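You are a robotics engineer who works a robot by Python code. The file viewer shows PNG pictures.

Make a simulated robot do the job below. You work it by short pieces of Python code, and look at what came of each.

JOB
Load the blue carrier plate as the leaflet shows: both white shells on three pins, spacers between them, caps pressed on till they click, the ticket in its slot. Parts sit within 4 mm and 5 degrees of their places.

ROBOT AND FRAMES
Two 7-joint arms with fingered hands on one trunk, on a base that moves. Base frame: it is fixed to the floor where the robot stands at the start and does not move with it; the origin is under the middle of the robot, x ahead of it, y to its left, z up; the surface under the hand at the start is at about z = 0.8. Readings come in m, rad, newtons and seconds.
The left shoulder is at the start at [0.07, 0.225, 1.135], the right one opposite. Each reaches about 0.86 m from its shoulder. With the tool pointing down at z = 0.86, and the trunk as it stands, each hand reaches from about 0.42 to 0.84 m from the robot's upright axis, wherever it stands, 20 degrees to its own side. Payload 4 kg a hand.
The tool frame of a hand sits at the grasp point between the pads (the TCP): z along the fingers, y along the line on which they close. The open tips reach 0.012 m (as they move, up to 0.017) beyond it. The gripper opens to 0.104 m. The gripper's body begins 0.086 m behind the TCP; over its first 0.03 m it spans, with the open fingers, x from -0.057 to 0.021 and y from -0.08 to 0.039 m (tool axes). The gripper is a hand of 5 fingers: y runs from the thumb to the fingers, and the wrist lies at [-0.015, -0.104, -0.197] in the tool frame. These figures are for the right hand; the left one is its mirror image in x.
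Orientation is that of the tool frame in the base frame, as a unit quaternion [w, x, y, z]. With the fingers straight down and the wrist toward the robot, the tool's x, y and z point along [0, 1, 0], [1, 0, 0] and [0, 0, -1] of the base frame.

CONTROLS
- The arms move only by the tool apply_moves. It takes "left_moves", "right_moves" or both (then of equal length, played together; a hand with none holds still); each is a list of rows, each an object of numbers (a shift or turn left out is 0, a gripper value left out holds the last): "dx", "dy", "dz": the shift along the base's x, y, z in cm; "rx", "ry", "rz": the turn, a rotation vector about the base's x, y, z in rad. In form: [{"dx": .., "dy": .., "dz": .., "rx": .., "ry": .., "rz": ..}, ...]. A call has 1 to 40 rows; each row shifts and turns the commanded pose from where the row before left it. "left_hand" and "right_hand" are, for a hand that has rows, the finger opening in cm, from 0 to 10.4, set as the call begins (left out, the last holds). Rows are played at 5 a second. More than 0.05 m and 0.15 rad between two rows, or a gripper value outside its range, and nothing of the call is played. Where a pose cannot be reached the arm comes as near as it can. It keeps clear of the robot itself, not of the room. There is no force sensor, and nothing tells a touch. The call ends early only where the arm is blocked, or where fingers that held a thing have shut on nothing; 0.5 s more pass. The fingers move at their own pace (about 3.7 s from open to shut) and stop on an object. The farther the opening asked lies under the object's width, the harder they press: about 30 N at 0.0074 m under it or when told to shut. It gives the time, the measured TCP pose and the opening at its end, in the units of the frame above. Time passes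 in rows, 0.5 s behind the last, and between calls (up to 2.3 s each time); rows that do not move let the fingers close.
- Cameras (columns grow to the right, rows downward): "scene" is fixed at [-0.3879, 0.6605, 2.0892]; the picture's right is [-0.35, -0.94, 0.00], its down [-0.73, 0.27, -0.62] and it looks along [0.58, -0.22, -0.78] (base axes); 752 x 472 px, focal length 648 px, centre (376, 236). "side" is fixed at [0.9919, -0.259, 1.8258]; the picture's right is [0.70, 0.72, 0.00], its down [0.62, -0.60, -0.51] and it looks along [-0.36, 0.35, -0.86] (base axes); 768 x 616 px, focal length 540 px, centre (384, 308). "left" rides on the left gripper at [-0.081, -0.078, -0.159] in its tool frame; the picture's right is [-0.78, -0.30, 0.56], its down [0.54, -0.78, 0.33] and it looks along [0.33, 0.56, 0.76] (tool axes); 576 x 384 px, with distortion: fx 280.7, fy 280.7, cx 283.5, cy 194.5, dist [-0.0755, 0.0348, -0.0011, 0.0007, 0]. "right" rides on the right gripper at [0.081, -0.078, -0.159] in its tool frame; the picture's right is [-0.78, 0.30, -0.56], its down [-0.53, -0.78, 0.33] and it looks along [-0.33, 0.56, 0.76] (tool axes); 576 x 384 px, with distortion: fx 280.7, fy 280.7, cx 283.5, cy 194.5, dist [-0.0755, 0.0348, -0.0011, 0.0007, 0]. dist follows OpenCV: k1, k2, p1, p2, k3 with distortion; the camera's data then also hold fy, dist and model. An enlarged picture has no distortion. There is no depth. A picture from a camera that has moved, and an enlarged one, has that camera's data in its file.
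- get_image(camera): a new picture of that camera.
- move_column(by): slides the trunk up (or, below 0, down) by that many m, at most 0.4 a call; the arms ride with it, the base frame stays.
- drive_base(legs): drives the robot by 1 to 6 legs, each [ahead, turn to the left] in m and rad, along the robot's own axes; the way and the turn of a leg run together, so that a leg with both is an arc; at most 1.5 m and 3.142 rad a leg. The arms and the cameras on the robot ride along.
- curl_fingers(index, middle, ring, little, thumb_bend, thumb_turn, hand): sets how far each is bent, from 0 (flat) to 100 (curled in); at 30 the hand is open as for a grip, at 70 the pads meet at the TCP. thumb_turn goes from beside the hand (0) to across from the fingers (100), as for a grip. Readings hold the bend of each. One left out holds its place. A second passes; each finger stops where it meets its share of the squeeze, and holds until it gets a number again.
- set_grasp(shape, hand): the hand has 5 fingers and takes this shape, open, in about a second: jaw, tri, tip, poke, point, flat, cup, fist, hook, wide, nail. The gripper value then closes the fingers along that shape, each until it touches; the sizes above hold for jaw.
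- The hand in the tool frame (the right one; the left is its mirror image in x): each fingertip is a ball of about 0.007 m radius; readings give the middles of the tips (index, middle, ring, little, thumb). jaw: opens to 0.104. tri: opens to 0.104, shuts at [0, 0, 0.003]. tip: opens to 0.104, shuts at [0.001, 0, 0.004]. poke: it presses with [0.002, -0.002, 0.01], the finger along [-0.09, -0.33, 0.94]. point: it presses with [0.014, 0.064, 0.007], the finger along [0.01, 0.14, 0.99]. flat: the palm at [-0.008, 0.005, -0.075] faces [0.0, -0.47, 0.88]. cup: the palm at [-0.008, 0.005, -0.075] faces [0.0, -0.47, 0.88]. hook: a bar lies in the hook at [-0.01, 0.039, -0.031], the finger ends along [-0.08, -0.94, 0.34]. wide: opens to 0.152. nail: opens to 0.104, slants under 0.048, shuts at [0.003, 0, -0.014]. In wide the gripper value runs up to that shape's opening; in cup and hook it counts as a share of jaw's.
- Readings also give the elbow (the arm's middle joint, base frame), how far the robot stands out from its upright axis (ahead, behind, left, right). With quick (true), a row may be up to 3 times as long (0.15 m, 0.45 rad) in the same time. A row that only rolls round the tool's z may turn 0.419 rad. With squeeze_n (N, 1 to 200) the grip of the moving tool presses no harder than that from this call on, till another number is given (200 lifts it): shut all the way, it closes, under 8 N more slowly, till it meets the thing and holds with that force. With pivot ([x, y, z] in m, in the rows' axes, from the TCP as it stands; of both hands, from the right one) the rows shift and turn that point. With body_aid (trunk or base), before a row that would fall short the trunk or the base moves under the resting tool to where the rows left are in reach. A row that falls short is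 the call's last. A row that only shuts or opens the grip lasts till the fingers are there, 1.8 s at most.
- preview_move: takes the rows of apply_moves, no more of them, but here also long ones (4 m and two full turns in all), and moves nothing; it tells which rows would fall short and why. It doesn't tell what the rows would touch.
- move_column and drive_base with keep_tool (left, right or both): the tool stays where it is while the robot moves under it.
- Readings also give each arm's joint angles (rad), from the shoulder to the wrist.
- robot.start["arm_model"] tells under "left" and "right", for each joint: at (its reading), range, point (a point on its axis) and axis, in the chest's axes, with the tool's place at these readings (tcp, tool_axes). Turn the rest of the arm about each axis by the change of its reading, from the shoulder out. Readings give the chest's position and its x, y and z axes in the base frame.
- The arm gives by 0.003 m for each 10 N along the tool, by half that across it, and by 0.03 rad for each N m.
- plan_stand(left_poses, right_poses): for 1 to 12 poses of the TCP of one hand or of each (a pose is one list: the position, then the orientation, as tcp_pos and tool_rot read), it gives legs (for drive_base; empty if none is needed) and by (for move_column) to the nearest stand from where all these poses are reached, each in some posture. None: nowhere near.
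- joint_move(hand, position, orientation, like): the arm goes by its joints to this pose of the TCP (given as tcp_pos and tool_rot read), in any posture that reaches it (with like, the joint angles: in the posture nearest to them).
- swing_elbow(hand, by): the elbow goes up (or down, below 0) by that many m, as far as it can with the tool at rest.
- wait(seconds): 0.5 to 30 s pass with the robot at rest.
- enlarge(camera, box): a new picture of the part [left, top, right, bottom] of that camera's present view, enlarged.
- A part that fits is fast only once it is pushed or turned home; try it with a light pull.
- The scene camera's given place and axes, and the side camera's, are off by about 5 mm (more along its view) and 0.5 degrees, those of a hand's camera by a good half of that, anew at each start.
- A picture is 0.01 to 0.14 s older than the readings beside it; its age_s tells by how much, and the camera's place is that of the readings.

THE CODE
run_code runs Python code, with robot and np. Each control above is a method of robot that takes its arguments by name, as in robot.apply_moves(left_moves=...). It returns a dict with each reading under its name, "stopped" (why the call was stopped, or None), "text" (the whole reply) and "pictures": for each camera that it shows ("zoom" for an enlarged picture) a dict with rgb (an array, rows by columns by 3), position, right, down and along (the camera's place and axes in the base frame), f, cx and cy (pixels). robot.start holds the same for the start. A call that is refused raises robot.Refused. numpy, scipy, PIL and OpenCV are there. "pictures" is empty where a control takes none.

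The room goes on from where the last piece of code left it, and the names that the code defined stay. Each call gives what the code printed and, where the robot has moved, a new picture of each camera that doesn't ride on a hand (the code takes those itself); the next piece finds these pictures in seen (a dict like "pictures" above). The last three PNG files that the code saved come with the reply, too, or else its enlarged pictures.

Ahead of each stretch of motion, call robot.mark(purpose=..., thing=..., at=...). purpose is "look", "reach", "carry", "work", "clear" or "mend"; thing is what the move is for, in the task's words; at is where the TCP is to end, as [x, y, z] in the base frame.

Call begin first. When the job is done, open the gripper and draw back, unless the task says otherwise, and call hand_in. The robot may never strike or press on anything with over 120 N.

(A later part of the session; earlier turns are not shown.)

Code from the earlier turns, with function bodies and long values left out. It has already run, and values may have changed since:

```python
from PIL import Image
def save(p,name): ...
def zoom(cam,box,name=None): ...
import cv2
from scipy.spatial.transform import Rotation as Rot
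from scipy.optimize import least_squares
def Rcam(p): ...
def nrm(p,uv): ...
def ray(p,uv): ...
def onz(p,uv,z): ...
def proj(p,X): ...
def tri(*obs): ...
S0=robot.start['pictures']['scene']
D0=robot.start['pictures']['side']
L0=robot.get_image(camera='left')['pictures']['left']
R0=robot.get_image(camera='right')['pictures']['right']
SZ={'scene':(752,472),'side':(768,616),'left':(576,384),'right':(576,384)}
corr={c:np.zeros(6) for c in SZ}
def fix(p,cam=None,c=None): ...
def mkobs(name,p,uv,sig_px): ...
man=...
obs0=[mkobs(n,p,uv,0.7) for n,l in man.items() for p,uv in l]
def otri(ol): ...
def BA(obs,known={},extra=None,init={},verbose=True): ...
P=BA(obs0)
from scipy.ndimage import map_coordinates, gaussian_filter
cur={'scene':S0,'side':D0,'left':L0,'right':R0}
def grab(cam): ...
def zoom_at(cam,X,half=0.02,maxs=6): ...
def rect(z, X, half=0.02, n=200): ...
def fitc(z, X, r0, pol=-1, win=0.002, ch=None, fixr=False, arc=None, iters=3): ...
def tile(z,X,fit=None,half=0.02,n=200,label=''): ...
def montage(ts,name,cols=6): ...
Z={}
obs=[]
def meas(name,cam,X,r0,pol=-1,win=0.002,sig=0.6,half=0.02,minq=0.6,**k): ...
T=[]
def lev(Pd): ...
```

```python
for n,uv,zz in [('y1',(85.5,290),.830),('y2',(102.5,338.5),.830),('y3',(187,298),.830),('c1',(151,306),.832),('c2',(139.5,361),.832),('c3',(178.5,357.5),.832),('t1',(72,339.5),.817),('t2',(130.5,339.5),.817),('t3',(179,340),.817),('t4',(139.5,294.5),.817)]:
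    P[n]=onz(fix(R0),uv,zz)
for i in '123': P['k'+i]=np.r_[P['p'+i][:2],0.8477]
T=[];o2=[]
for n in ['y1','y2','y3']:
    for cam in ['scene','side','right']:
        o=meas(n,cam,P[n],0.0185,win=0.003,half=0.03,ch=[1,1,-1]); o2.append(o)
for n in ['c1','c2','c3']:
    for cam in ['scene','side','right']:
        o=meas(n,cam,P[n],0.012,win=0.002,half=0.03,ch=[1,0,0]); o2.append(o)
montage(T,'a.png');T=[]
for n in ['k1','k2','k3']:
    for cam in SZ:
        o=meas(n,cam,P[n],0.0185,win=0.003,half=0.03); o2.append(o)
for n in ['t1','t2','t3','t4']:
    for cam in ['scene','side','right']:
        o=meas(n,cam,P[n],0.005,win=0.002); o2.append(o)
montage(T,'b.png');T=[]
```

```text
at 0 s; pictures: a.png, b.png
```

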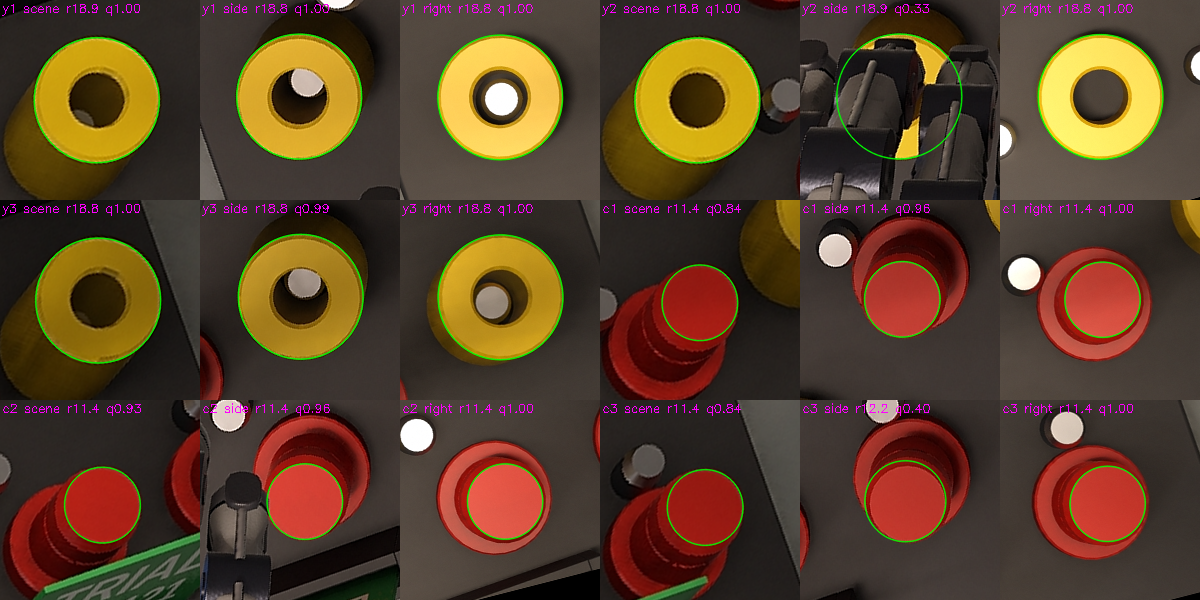

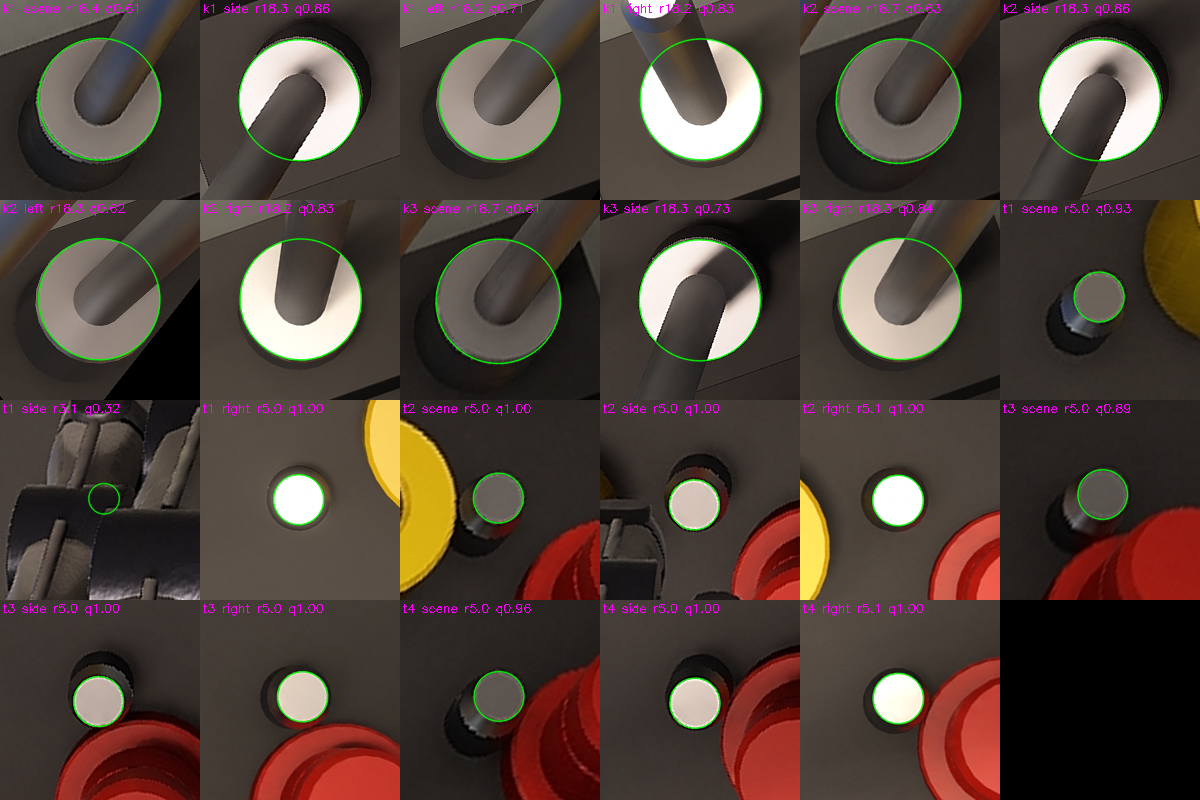

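```python
obs+= [o for o in o2 if o and not(o['name'][0]=='k' and o['cam']=='scene')]
P.update(BA(obs,extra=lev,init=P))
st=robot.start
def qR(q): return Rot.from_quat([q[1],q[2],q[3],q[0]]).as_matrix()
def Rq(R):
    q=Rot.from_matrix(R).as_quat(); return [q[3],q[0],q[1],q[2]]
def pose(h,s=None):
    s=s or st; return np.array(s[h+'_tcp_pos']),qR(s[h+'_tool_rot'])
def tips(h,s=None):
    s=s or st; p,R=pose(h,s); return p+np.array(s[h+'_fingertips'])@R.T
def draw(z,pts,r=None,col=(0,255,0),im=None):
    im=z['rgb'].copy() if im is None else im; p=fix(z)
    for X in np.array(pts).reshape(-1,3):
        uv=proj(p,X); rr=2 if r is None else r*p['f']/((X-p['position'])@p['along'])
        if np.abs(uv).max()<1e4: cv2.circle(im,(int(uv[0]*16),int(uv[1]*16)),int(rr*16),col,1,cv2.LINE_AA,4)
    return im
ims=[]
for h,cam in(('right','side'),('left','side')):
    z=zoom_at(cam,pose(h)[0],0.075); ims.append(draw(z,tips(h),0.007))
montage(ims,'a.png',2)
ims=[]
for h,cam in(('right','right'),('left','left')):
    z=zoom_at(cam,pose(h)[0],0.075); ims.append(draw(z,tips(h),0.007))
montage(ims,'b.png',2)
z=zoom_at('scene',pose('right')[0],0.075); Image.fromarray(draw(z,tips('right'),0.007)).save('c.png')
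```

```text
scene [ 0.0032  0.0044  0.0065  0.0032 -0.0021 -0.0035] [0.0015 0.0018 0.0019 0.0031 0.0027 0.0062]
side [ 0.0008  0.0026 -0.0025  0.0017 -0.0024 -0.0003] [0.0014 0.0019 0.002  0.0024 0.0027 0.0041]
left [ 0.0013  0.0039 -0.0003  0.0004  0.0002  0.0077] [0.0023 0.0021 0.002  0.0017 0.0018 0.0026]
right [-0.0012 -0.0049  0.0006  0.0004  0.0006 -0.0023] [0.0021 0.0019 0.002  0.0019 0.0017 0.0025]
c1 [ 0.5441 -0.1103  0.8306] sd [2.3 2.  3.4] res mm [('sc', 0.0), ('si', 0.0), ('ri', 0.0)]
c2 [ 0.4754 -0.1332  0.8306] sd [2.2 2.  3.4] res mm [('sc', 0.0), ('si', 0.0), ('ri', 0.0)]
c3 [ 0.4949 -0.1826  0.8306] sd [2.3 2.2 3.4] res mm [('sc', 0.0), ('ri', 0.0)]
h3 [0.4394 0.4404 0.8369] sd [2.4 2.5 3.3] res mm [('si', 0.0), ('le', 0.0)]
h4 [0.4381 0.3242 0.8369] sd [2.3 2.1 3.3] res mm [('si', 0.0)]
h5 [0.5164 0.2359 0.8369] sd [2.3 1.9 3.3] res mm [('sc', 0.0), ('si', 0.0), ('le', 0.0)]
h7 [0.5449 0.1249 0.8369] sd [2.3 1.8 3.3] res mm [('sc', 0.0), ('si', 0.0), ('le', 0.0)]
hA [0.3969 0.5465 0.8369] sd [2.5 2.8 3.3] res mm [('sc', 0.0), ('si', 0.1)]
hB [0.3332 0.461  0.8369] sd [2.4 2.5 3.3] res mm [('sc', 0.0)]
hC [0.4556 0.1304 0.8369] sd [2.2 1.7 3.3] res mm [('sc', 0.0), ('si', 0.0), ('le', 0.0)]
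k1 [0.5986 0.0017 0.8474] sd [2.4 1.8 3.3] res mm [('si', 0.0), ('le', 0.0), ('ri', 0.0)]
k2 [ 0.6216 -0.0639  0.8474] sd [2.4 1.9 3.3] res mm [('si', 0.0), ('le', 0.1), ('ri', 0.0)]
k3 [ 0.6447 -0.1295  0.8474] sd [2.5 2.  3.3] res mm [('si', 0.0), ('ri', 0.0)]
p1 [0.5986 0.0016 0.9646] sd [2.3 1.8 2.9] res mm [('sc', 0.1), ('si', 0.0), ('le', 0.0), ('ri', 0.0)]
p2 [ 0.6216 -0.0639  0.9646] sd [2.3 1.9 2.9] res mm [('sc', 0.0), ('si', 0.0), ('ri', 0.1)]
p3 [ 0.6446 -0.1296  0.9646] sd [2.4 2.  2.9] res mm [('si', 0.0), ('ri', 0.0)]
sA [0.745  0.3398 0.8844] sd [2.8 2.2 3.2] res mm [('sc', 0.0), ('si', 0.0)]
sB [0.6971 0.2446 0.8844] sd [2.6 2.  3.2] res mm [('sc', 0.0), ('si', 0.0), ('le', 0.0)]
sC [ 0.8747 -0.0595  0.8844] sd [3.1 2.  3.2] res mm [('sc', 0.1), ('si', 0.1), ('ri', 0.2)]
t1 [ 0.4721 -0.0427  0.8176] sd [2.2 1.8 3.4] res mm [('sc', 0.0), ('ri', 0.0)]
t2 [ 0.4952 -0.1083  0.8176] sd [2.3 2.  3.4] res mm [('sc', 0.0), ('si', 0.0), ('ri', 0.0)]
t3 [ 0.5182 -0.1739  0.8176] sd [2.3 2.1 3.4] res mm [('sc', 0.0), ('si', 0.0), ('ri', 0.0)]
t4 [ 0.5533 -0.0879  0.8176] sd [2.3 1.9 3.4] res mm [('sc', 0.0), ('si', 0.0), ('ri', 0.0)]
y1 [ 0.5302 -0.0223  0.8285] sd [2.3 1.8 3.4] res mm [('sc', 0.0), ('si', 0.0), ('ri', 0.0)]
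y2 [ 0.486  -0.0745  0.8285] sd [2.2 1.9 3.4] res mm [('sc', 0.0), ('ri', 0.0)]
y3 [ 0.5763 -0.1535  0.8285] sd [2.4 2.1 3.4] res mm [('sc', 0.0), ('si', 0.0), ('ri', 0.0)]
at 0 s; pictures: a.png, b.png, c.png
```

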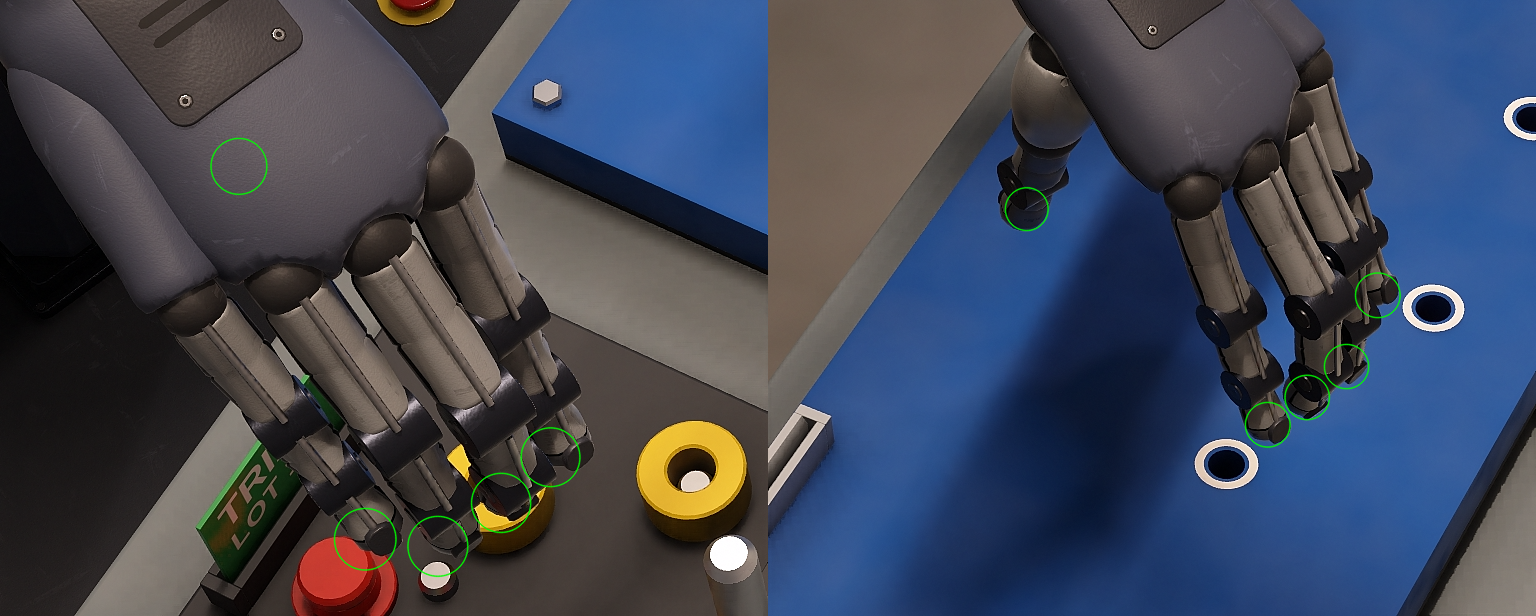

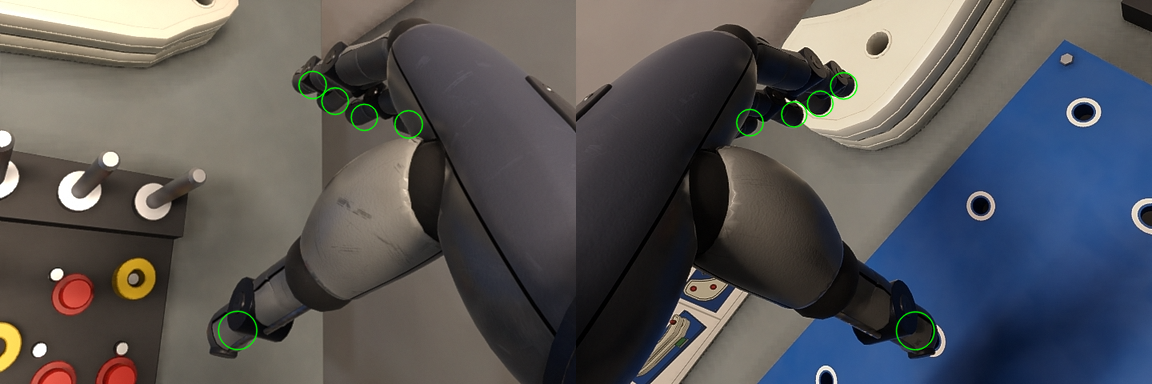

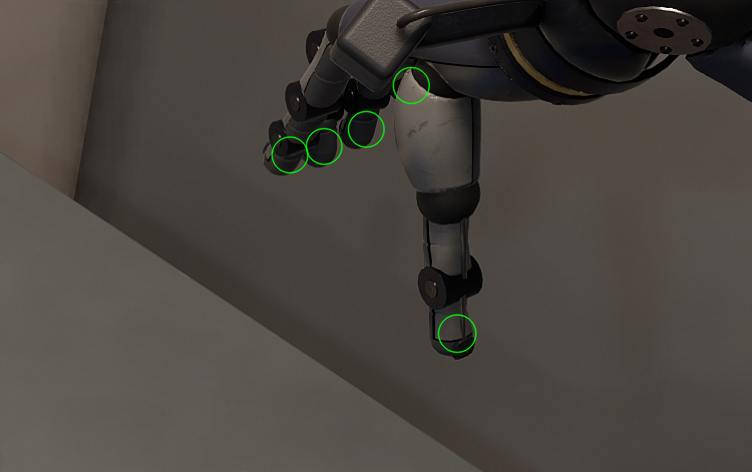

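```python
def grid(im,X,half,step):
    n=im.shape[0]; k=(n-1)/(2*half); im=im.copy()
    for x in np.arange(np.ceil((X[0]-half)/step),np.floor((X[0]+half)/step)+1)*step:
        r=int(round((X[0]-x)*k+(n-1)/2)); im[min(r,n-1),::4]=(255,0,255); cv2.putText(im,f'{x:.2f}',(0,r-2),0,0.4,(255,0,255),1)
    for y in np.arange(np.ceil((X[1]-half)/step),np.floor((X[1]+half)/step)+1)*step:
        c=int(round((X[1]-y)*k+(n-1)/2)); im[::4,min(c,n-1)]=(255,0,255); cv2.putText(im,f'{y:.2f}',(c+2,n-4),0,0.4,(255,0,255),1)
    return im
Xs=np.array([0.76,0.14,0.8834]); z=zoom('side',[340,250,560,530]); z['cam']='side'
im=rect(z,Xs,0.3,900); Image.fromarray(grid(im,Xs,0.3,0.05)).save('a.png'); shell_im=im
Xk=onz(fix(D0),(317.5,231.5),0.85); print(Xk)
ims=[]
for cam in ['scene','side']:
    z=zoom_at(cam,Xk,0.05); Z['slot',cam]=z; ims.append(cv2.copyMakeBorder(z['rgb'],0,616-z['rgb'].shape[0],0,768-z['rgb'].shape[1],0))
montage(ims,'b.png',2)
Xt=np.array([0.44,-0.16,0.83]);ims=[]
for cam in ['scene','side']:
    z=zoom_at(cam,Xt,0.05); Z['ticket',cam]=z; ims.append(cv2.copyMakeBorder(z['rgb'],0,616-z['rgb'].shape[0],0,768-z['rgb'].shape[1],0))
montage(ims,'c.png',2)
```

```text
[0.3297 0.1801 0.85  ]
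at 0 s; pictures: a.png, b.png, c.png
```

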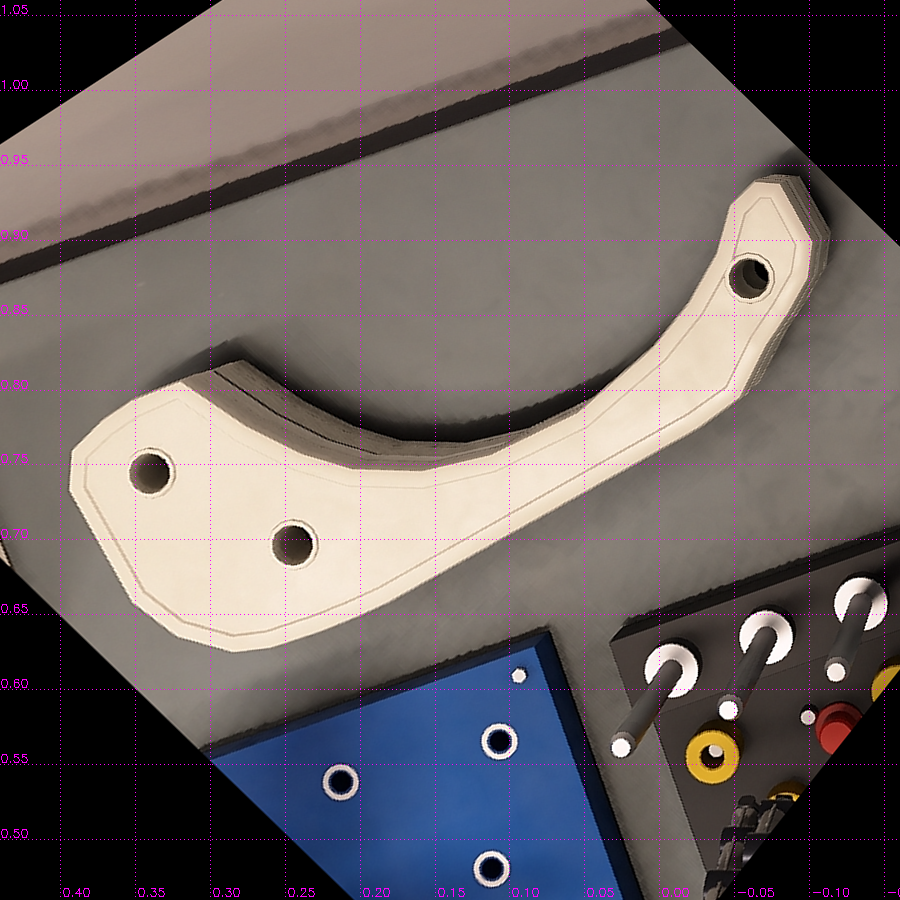

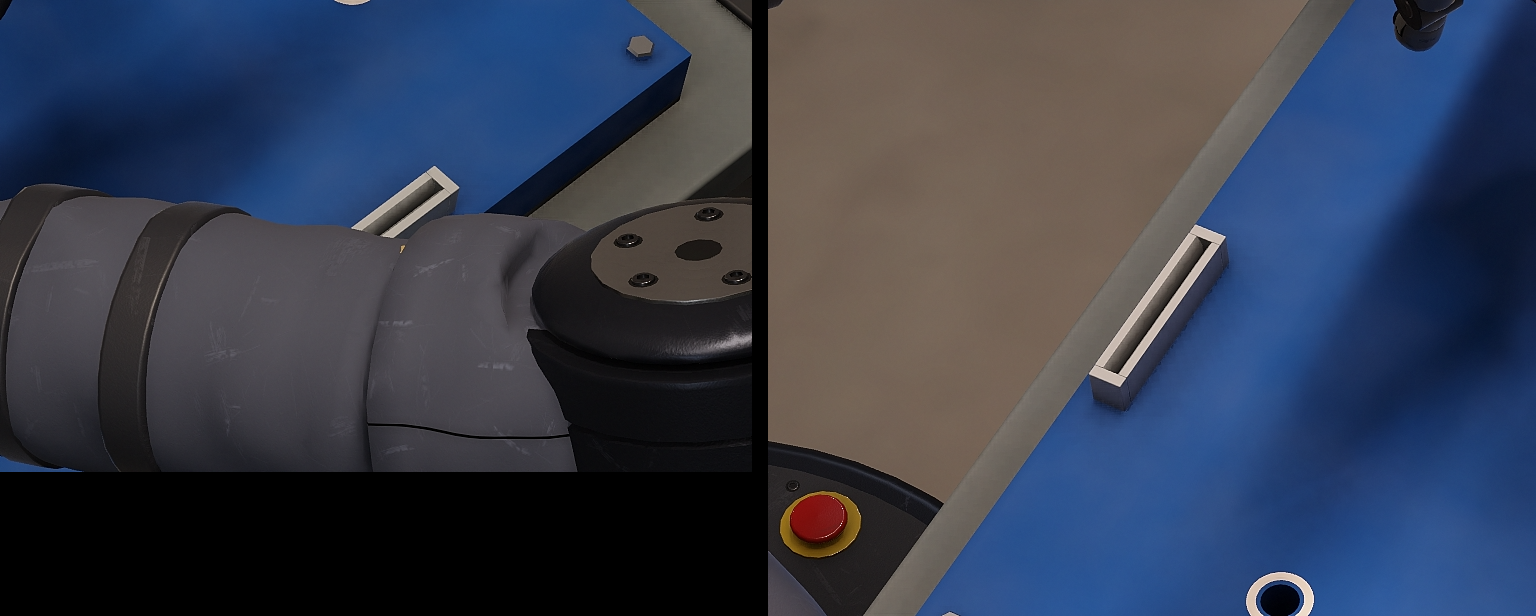

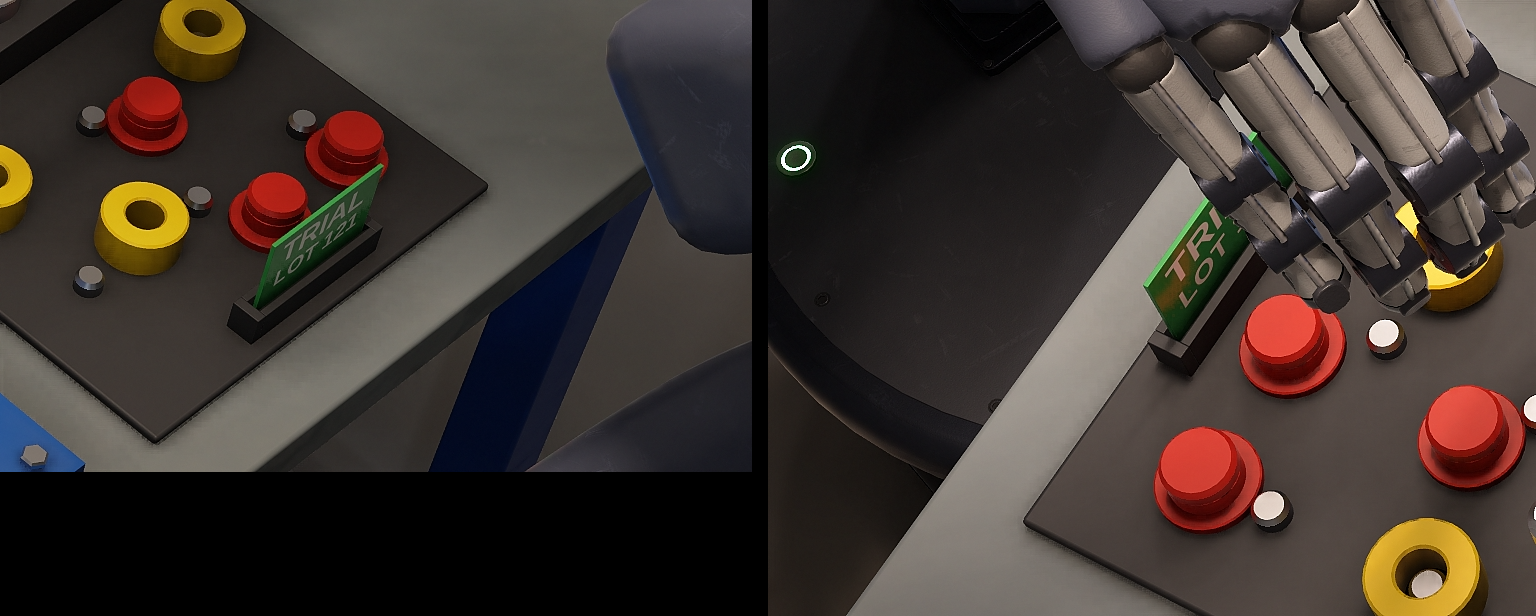

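```python
ol=np.array([(180,381),(122,404),(71,451),(70,489),(132,602),(180,637),(235,652),(300,638),(360,612),(500,532),(600,477),(690,430),(735,400),(770,345),(812,277),(812,235),(780,181),(756,181),(730,206),(724,250),(700,295),(660,345),(620,378),(580,408),(520,437),(480,456),(420,469),(360,469),(300,454),(240,425)],float)
k=0.6/899; OL=np.c_[Xs[0]+0.3-ol[:,1]*k,Xs[1]+0.3-ol[:,0]*k]
m=cv2.moments(OL.astype(np.float32)); com=np.array([m['m10'],m['m01']])/m['m00']; print('area',m['m00'],'com',com)
a=fix(Z['slot','scene']);b=fix(Z['slot','side'])
print('slot',tri((a,(435.5,166.5)),(b,(1121-768,386))),tri((a,(459.5,187.5)),(b,(1089-768,374))))
a2=fix(Z['ticket','scene']);b2=fix(Z['ticket','side'])
print('ticket',tri((a2,(381.5,165.5)),(b2,(1146.5-768,286))),tri((a2,(273,244)),(b2,(1254-768,132))))
print('holder',tri((a2,(382,230)),(b2,(1147-768,343))))
print('tray',tri((a2,(488,185)),(b2,(1024-768,521))))
def rigid2(A,B):
    A=np.array(A)[:,:2];B=np.array(B)[:,:2]; a=A-A.mean(0); b=B-B.mean(0)
    th=np.arctan2((a[:,0]*b[:,1]-a[:,1]*b[:,0]).sum(),(a*b).sum()); R=np.array([[np.cos(th),-np.sin(th)],[np.sin(th),np.cos(th)]])
    t=B.mean(0)-R@A.mean(0); return th,R,t,A@R.T+t-B
th,R2,t2,res=rigid2([P['sA'],P['sB'],P['sC']],[P['hA'],P['hB'],P['hC']]); print(np.degrees(th),res,R2@com+t2)
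AM=robot.start['arm_model']
def fk(h,q,full=False):
    m=AM[h]; R=np.eye(3); t=np.zeros(3); pts=[]
    for i in range(7):
        p=np.array(m['point'][i]); pts.append(R@p+t); a=np.array(m['axis'][i]); Ri=Rot.from_rotvec(a/np.linalg.norm(a)*(q[i]-m['at'][i])).as_matrix()
        t=t+R@(p-Ri@p); R=R@Ri
    out=(R@np.array(m['tcp'])+t,R@np.array(m['tool_axes']).T)
    return out+(np.array(pts),) if full else out
for h in('left','right'): print(fk(h,st[h+'_joint angles'])[0]+st['chest position'],st[h+'_tcp_pos'])
import inspect
print([m for m in dir(robot) if not m.startswith('_')])
```

```text
area 0.046883016215675574 com [0.7469 0.1729]
slot (array([0.35  , 0.1453, 0.8519]), [0.0007, 0.0007]) (array([0.3375, 0.1406, 0.8519]), [0.0003, 0.0003])
ticket (array([ 0.4504, -0.1605,  0.8634]), [0.0003, 0.0003]) (array([ 0.429 , -0.0989,  0.8617]), [0.0019, 0.0019])
holder (array([ 0.4456, -0.1686,  0.8232]), [0.0001, 0.0001])
tray (array([ 0.4616, -0.235 ,  0.8081]), [0.0003, 0.0003])
-9.974226525391666 [[ 0.     -0.0001]
 [ 0.     -0.0001]
 [-0.0001  0.0002]] [0.3699 0.3816]
[0.4908 0.2313 1.0414] [0.4905, 0.2328, 1.041]
[ 0.5876 -0.1212  1.1394] [0.5883, -0.1211, 1.1394]
['Refused', 'start']
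at 0 s; pictures: none, as the robot has not moved
```

```python
Rdown=np.array([[0,1,0],[1,0,0],[0,0,-1.]])
def Ry(yaw,pitch=0,roll=0):
    # yaw about base z (deg); pitch>0: fingers lean forward (away from robot); roll about tool y
    return Rot.from_euler('z',yaw,degrees=True).as_matrix()@Rot.from_euler('y',-pitch,degrees=True).as_matrix()@Rdown@Rot.from_euler('y',roll,degrees=True).as_matrix()
def rodr(a,t):
    K=np.array([[0,-a[2],a[1]],[a[2],0,-a[0]],[-a[1],a[0],0]]); return np.eye(3)+np.sin(t)*K+(1-np.cos(t))*K@K
AMn={h:dict(p=np.array(AM[h]['point']),a=np.array([np.array(a)/np.linalg.norm(a) for a in AM[h]['axis']]),at=np.array(AM[h]['at']),rg=np.array(AM[h]['range']),tcp=np.array(AM[h]['tcp']),R=np.array(AM[h]['tool_axes']).T) for h in AM}
def fkj(h,q):
    m=AMn[h]; R=np.eye(3); t=np.zeros(3); ps=[];ax=[]
    for i in range(7):
        p=m['p'][i]; ps.append(R@p+t); ax.append(R@m['a'][i]); Ri=rodr(m['a'][i],q[i]-m['at'][i]); t=t+R@(p-Ri@p); R=R@Ri
    x=R@m['tcp']+t; ps=np.array(ps);ax=np.array(ax)
    return x,R@m['R'],np.r_[np.cross(ax,x-ps).T,ax.T],ps
def ik(h,X,R,chest,q0,n=60):
    m=AMn[h]; q=np.array(q0,float); lo,hi=m['rg'].T; X=np.array(X)-chest
    for it in range(n):
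        x,Rc,J,ps=fkj(h,q); e=np.r_[X-x,0.2*Rot.from_matrix(R@Rc.T).as_rotvec()]; J=J.copy(); J[3:]*=0.2
        Ji=J.T@np.linalg.inv(J@J.T+1e-4*np.eye(6)); g=np.exp(-(q-lo)/0.2)-np.exp(-(hi-q)/0.2)
        dq=Ji@e+(0.25 if it<n-8 else 0)*(np.eye(7)-Ji@J)@g; s=np.abs(dq).max(); dq*=min(1,0.3/max(s,1e-9)); q=np.clip(q+dq,lo,hi)
    mg=np.minimum(q-lo,hi-q)
    return q,np.linalg.norm(e),mg.min(),int(mg.argmin()),ps[3]+chest
tg={'p1':(0.599,0.002,0.94),'p1up':(0.599,0.002,1.0),'p3':(0.645,-0.13,0.94),'A':(0.397,0.546,0.94),'Aup':(0.397,0.546,1.03),'B':(0.333,0.461,0.90),'Bup':(0.333,0.461,1.03),'C':(0.456,0.13,0.90),'Cup':(0.456,0.13,1.03),'y3':(0.576,-0.153,0.82),'c3':(0.495,-0.183,0.82),'sh':(0.708,0.165,0.825),'shup':(0.708,0.165,0.95),'shd':(0.335,0.38,0.87),'shdup':(0.335,0.38,1.01),'tk':(0.44,-0.13,0.855),'slot':(0.33,0.18,0.88),'slotup':(0.33,0.18,0.93)}
for h in ['left','right']:
  for cz in [1.135,1.235,1.335,1.43]:
    print(h,cz)
    for n,X in tg.items():
        out=[]
        for yaw in [-40,-20,0,20,40,60]:
            q,e,mg,j,el=ik(h,X,Ry(yaw),np.array([0,0,cz]),st[h+'_joint angles'],40)
            out.append('   --  ' if e>0.002 else f'{mg:.2f}/{j} ')
        print(f'  {n:7s}',' '.join(out))
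```

```text
0.20/3  0.25/3  0.33/5  0.32/5 
  Cup     0.32/3  0.26/3  0.24/3  0.29/3  0.38/3  0.36/5 
  y3      0.39/1  0.33/1  0.24/1  0.12/1     --      --  
  c3      0.37/1  0.30/1  0.21/1  0.09/1     --      --  
  sh      0.79/1  0.81/1  0.78/1  0.62/5  0.46/5  0.34/5 
  shup    0.68/5  0.67/5  0.57/5  0.43/5  0.29/5  0.18/5 
  shd     0.26/3  0.14/3  0.02/3     --      --      --  
  shdup   0.26/3  0.14/3  0.03/3     --      --      --  
  tk      0.53/1  0.41/5  0.30/5  0.22/1  0.10/1  0.01/1 
  slot       --      --      --      --      --      --  
  slotup     --      --      --      --      --      --  
left 1.235
  p1      0.73/1  0.67/5  0.49/5  0.32/5  0.20/5  0.14/5 
  p1up    0.69/5  0.58/5  0.43/5  0.30/5  0.24/5  0.21/5 
  p3      0.34/1  0.31/1  0.22/1  0.09/1     --      --  
  A       0.62/5  0.70/5  0.65/3  0.54/3  0.47/3  0.47/3 
  Aup     0.49/5  0.54/5  0.55/5  0.49/3  0.42/3  0.34/5 
  B       0.57/3  0.44/3  0.32/3  0.22/3  0.17/3  0.17/3 
  Bup     0.45/5  0.34/3  0.21/3  0.11/3  0.05/3  0.05/3 
  C       0.38/3  0.32/3  0.30/3  0.19/5  0.13/5  0.21/5 
  Cup     0.28/3  0.21/3  0.19/3  0.24/3  0.34/3  0.35/5 
  y3      0.34/1  0.29/1  0.19/1  0.05/1     --      --  
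  c3      0.35/1  0.28/1  0.18/1  0.05/1     --      --  
  sh      0.71/1  0.74/1  0.71/1  0.64/1  0.54/1  0.38/1 
  shup    0.80/1  0.82/1  0.73/5  0.58/5  0.41/5  0.29/5 
  shd     0.39/3  0.28/3  0.18/3  0.11/3  0.09/3  0.12/3 
  shdup   0.24/3  0.11/3  0.00/3     --      --      --  
  tk      0.53/1  0.46/1  0.32/5  0.15/5  0.07/5  0.04/1 
  slot    0.04/3     --      --      --      --      --  
  slotup     --      --      --      --      --      --  
left 1.335
  p1      0.69/1  0.66/1  0.60/1  0.48/5  0.32/5  0.21/5 
  p1up    0.72/1  0.69/1  0.56/5  0.37/5  0.22/5  0.12/5 
  p3      0.28/1  0.25/1  0.15/1     --      --      --  
  A       0.82/5  0.73/0  0.66/0  0.65/0  0.62/3  0.62/3 
  Aup     0.64/5  0.72/5  0.66/3  0.55/3  0.48/3  0.48/3 
  B       0.55/0  0.48/0  0.44/0  0.43/0  0.38/3  0.38/3 
  Bup     0.53/3  0.40/3  0.28/3  0.18/3  0.12/3  0.12/3 
  C       0.58/3  0.51/3  0.50/3  0.41/5  0.17/5  0.00/5 
  Cup     0.34/3  0.27/3  0.26/3  0.19/5  0.22/5  0.25/5 
  y3      0.21/1  0.17/1  0.04/1     --      --      --  
  c3      0.28/1  0.21/1  0.10/1     --      --      --  
  sh         --   0.49/3  0.57/1  0.49/1  0.09/3     --  
  shup    0.74/1  0.76/1  0.73/1  0.67/1  0.57/1  0.42/1 
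  shd     0.47/0  0.40/0  0.42/0  0.36/3  0.35/3  0.37/3 
  shdup   0.33/3  0.21/3  0.10/3  0.03/3  0.01/3  0.04/3 
  tk      0.51/1  0.44/1  0.35/1  0.23/1  0.11/1     --  
  slot    0.30/3  0.24/3  0.23/3  0.25/3  0.22/5  0.17/5 
  slotup  0.16/3  0.10/3  0.08/3  0.11/3  0.09/5  0.18/5 
left 1.43
  p1      0.62/1  0.59/1  0.53/1  0.43/1  0.31/1  0.13/1 
  p1up    0.67/1  0.64/1  0.58/1  0.48/1  0.37/1  0.24/1 
  p3         --      --      --      --      --      --  
  A       0.99/5  0.82/0  0.71/0  0.70/0  0.77/0  0.84/3 
  Aup     0.83/5  0.73/0  0.66/0  0.65/0  0.63/3  0.63/3 
  B       0.66/0  0.65/0  0.49/0  0.52/0  0.64/0  0.66/3 
  Bup     0.57/0  0.52/0  0.44/3  0.35/3  0.30/3  0.30/3 
  C       0.84/3  0.78/3  0.77/3  0.67/5  0.44/5  0.25/5 
  Cup     0.50/3  0.44/3  0.42/3  0.32/5  0.08/5     --  
  y3         --      --      --      --      --      --  
  c3      0.04/1     --      --      --      --      --  
  sh         --      --      --      --      --      --  
  shup    0.38/3  0.65/1  0.63/1  0.55/1  0.43/1     --  
  shd     0.91/3  0.78/0  0.67/0  0.67/3  0.65/3  0.67/5 
  shdup   0.48/0  0.39/3  0.30/3  0.24/3  0.22/3  0.25/3 
  tk      0.43/1  0.37/1  0.27/1  0.14/1     --      --  
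  slot    0.60/3  0.55/3  0.54/3  0.56/3  0.47/5  0.28/5 
  slotup  0.43/3  0.38/3  0.37/3  0.39/3  0.34/5  0.19/5 
right 1.135
  p1      0.39/5  0.48/5  0.61/5  0.71/4  0.36/6     --  
  p1up    0.38/5  0.45/5  0.56/5  0.69/5  0.32/6     --  
  p3      0.42/5  0.55/5  0.67/4  0.47/6     --      --  
  A          --      --      --      --      --      --  
  Aup        --      --      --      --      --      --  
  B          --      --      --      --      --      --  
  Bup        --      --      --      --      --      --  
  C       0.10/1  0.21/1  0.34/1  0.47/1  0.56/1  0.48/6 
  Cup     0.12/1  0.24/1  0.36/1  0.48/1  0.55/1  0.41/6 
  y3      0.46/5  0.43/4  0.41/4  0.57/4  0.19/6     --  
  c3      0.38/5  0.36/4  0.32/4  0.41/3  0.27/6     --  
  sh         --      --      --      --      --      --  
  shup       --      --      --      --      --      --  
  shd        --      --      --      --      --      --  
  shdup      --      --      --      --      --      --  
  tk      0.32/3  0.23/3  0.18/3  0.19/3  0.26/3  0.04/6 
  slot       --      --   0.06/1  0.18/1  0.31/1  0.42/1 
  slotup     --      --   0.07/1  0.19/1  0.31/1  0.41/1 
right 1.235
  p1      0.42/5  0.56/5  0.51/4  0.55/4  0.41/6     --  
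  p1up    0.39/5  0.50/5  0.60/4  0.64/4  0.38/6     --  
  p3      0.51/5  0.52/4  0.52/4  0.52/6     --      --  
  A          --      --      --      --      --      --  
  Aup        --      --      --      --      --      --  
  B          --      --      --      --      --      --  
  Bup        --      --      --      --      --      --  
  C       0.10/1  0.21/1  0.32/1  0.40/4  0.41/4  0.52/6 
  Cup     0.10/1  0.22/1  0.34/1  0.47/1  0.56/1  0.46/6 
  y3      0.43/4  0.31/4  0.24/4  0.39/4  0.32/6     --  
  c3      0.35/4  0.18/4  0.09/4  0.24/4  0.39/6     --  
  sh         --      --      --      --      --      --  
  shup       --      --      --      --      --      --  
  shd        --      --      --      --      --      --  
  shdup      --      --      --      --      --      --  
  tk      0.36/5  0.26/4  0.10/4  0.13/4  0.38/4  0.28/6 
  slot       --      --   0.08/1  0.19/1  0.29/4  0.33/4 
  slotup     --      --   0.07/1  0.19/1  0.31/1  0.42/1 
right 1.335
  p1      0.40/1  0.47/4  0.39/4  0.41/4  0.45/6     --  
  p1up    0.44/1  0.53/4  0.46/4  0.49/4  0.43/6     --  
  p3      0.50/4  0.42/4  0.40/4  0.57/6     --      --  
  A          --      --      --      --      --      --  
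  Aup        --      --      --      --      --      --  
  B          --      --      --      --      --      --  
  Bup        --      --      --      --      --      --  
  C       0.09/1  0.19/1  0.28/1  0.26/4  0.24/4  0.49/4 
  Cup     0.10/1  0.21/1  0.33/1  0.45/1  0.47/4  0.51/6 
  y3      0.37/4  0.23/4  0.10/4  0.26/4  0.44/2     --  
  c3      0.26/4  0.08/4     --   0.08/4  0.39/4     --  
  sh         --      --      --      --      --      --  
  shup       --      --      --      --      --      --  
  shd        --      --      --      --      --      --  
  shdup      --      --      --      --      --      --  
  tk      0.32/4  0.13/4     --      --   0.21/4  0.38/6 
  slot       --   0.01/1  0.09/1  0.16/1  0.12/4  0.14/4 
  slotup     --   0.00/1  0.09/1  0.18/1  0.20/4  0.23/4 
right 1.43
  p1      0.30/1  0.40/4  0.32/4  0.30/4  0.46/6     --  
  p1up    0.37/1  0.44/4  0.36/4  0.36/4  0.46/6     --  
  p3      0.46/4  0.37/4  0.31/4  0.54/4     --      --  
  A          --      --      --      --      --      --  
  Aup        --      --      --      --      --      --  
  B          --      --      --      --      --      --  
  Bup        --      --      --      --      --      --  
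  C       0.00/1  0.12/1  0.20/1  0.15/4  0.11/4  0.41/4 
  Cup     0.10/1  0.20/1  0.30/1  0.30/4  0.30/4  0.53/6 
  y3      0.36/4  0.20/4  0.01/4  0.21/4  0.23/2     --  
  c3      0.22/4  0.02/4     --   0.03/4  0.35/4  0.20/2 
  sh         --      --      --      --      --      --  
  shup       --      --      --      --      --      --  
  shd        --      --      --      --      --      --  
  shdup      --      --      --      --      --      --  
  tk      0.24/4  0.05/4     --      --   0.14/4  0.36/4 
  slot       --      --   0.05/1  0.07/4     --   0.00/4 
  slotup     --   0.00/1  0.07/1  0.13/4  0.05/4  0.07/4
at 0 s; pictures: none, as the robot has not moved
```

```python
def crop(z,X,half,n=400,pts=None,r=None,im=None):
    p=fix(z); uv=proj(p,X); s=half*p['f']/((np.array(X)-p['position'])@p['along']); k=n/2/s
    M=np.array([[k,0,n/2-k*uv[0]],[0,k,n/2-k*uv[1]]])
    q=dict(z); q['rgb']=cv2.warpAffine(z['rgb'],M,(n,n),flags=cv2.INTER_CUBIC); q['f']=z['f']*k; q['cx']=z['cx']*k+M[0,2]; q['cy']=z['cy']*k+M[1,2]
    return q
def gam(q,g=0.6):
    q=dict(q); q['rgb']=(255*(q['rgb']/255.)**g).astype(np.uint8); return q
nomL=np.array([[-0.006,0.059,0.003],[0.011,0.059,0.004],[0.028,0.06,0],[0.043,0.057,-0.019],[0,-0.06,0.002]])
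pL,RL=pose('left'); tl=pL+nomL@RL.T
ims=[]
for i in (0,4):
    for cam in ('side','left','scene'):
        z=zoom_at(cam,tl[i],0.03); q=gam(crop(z,tl[i],0.03)); ims.append(draw(q,tl,0.007))
montage(ims,'a.png',3)
pR,RR=pose('right'); tr=pR+(nomL*[-1,1,1])@RR.T
ims=[]
for i in (0,4):
    for cam in ('side','right','scene'):
        z=zoom_at(cam,tr[i],0.03); q=gam(crop(z,tr[i],0.03)); ims.append(draw(q,tr,0.007))
montage(ims,'b.png',3)
print(robot.get_image(camera='left')['text'])
```

```text
taken
at 0 s; pictures: a.png, b.png
```

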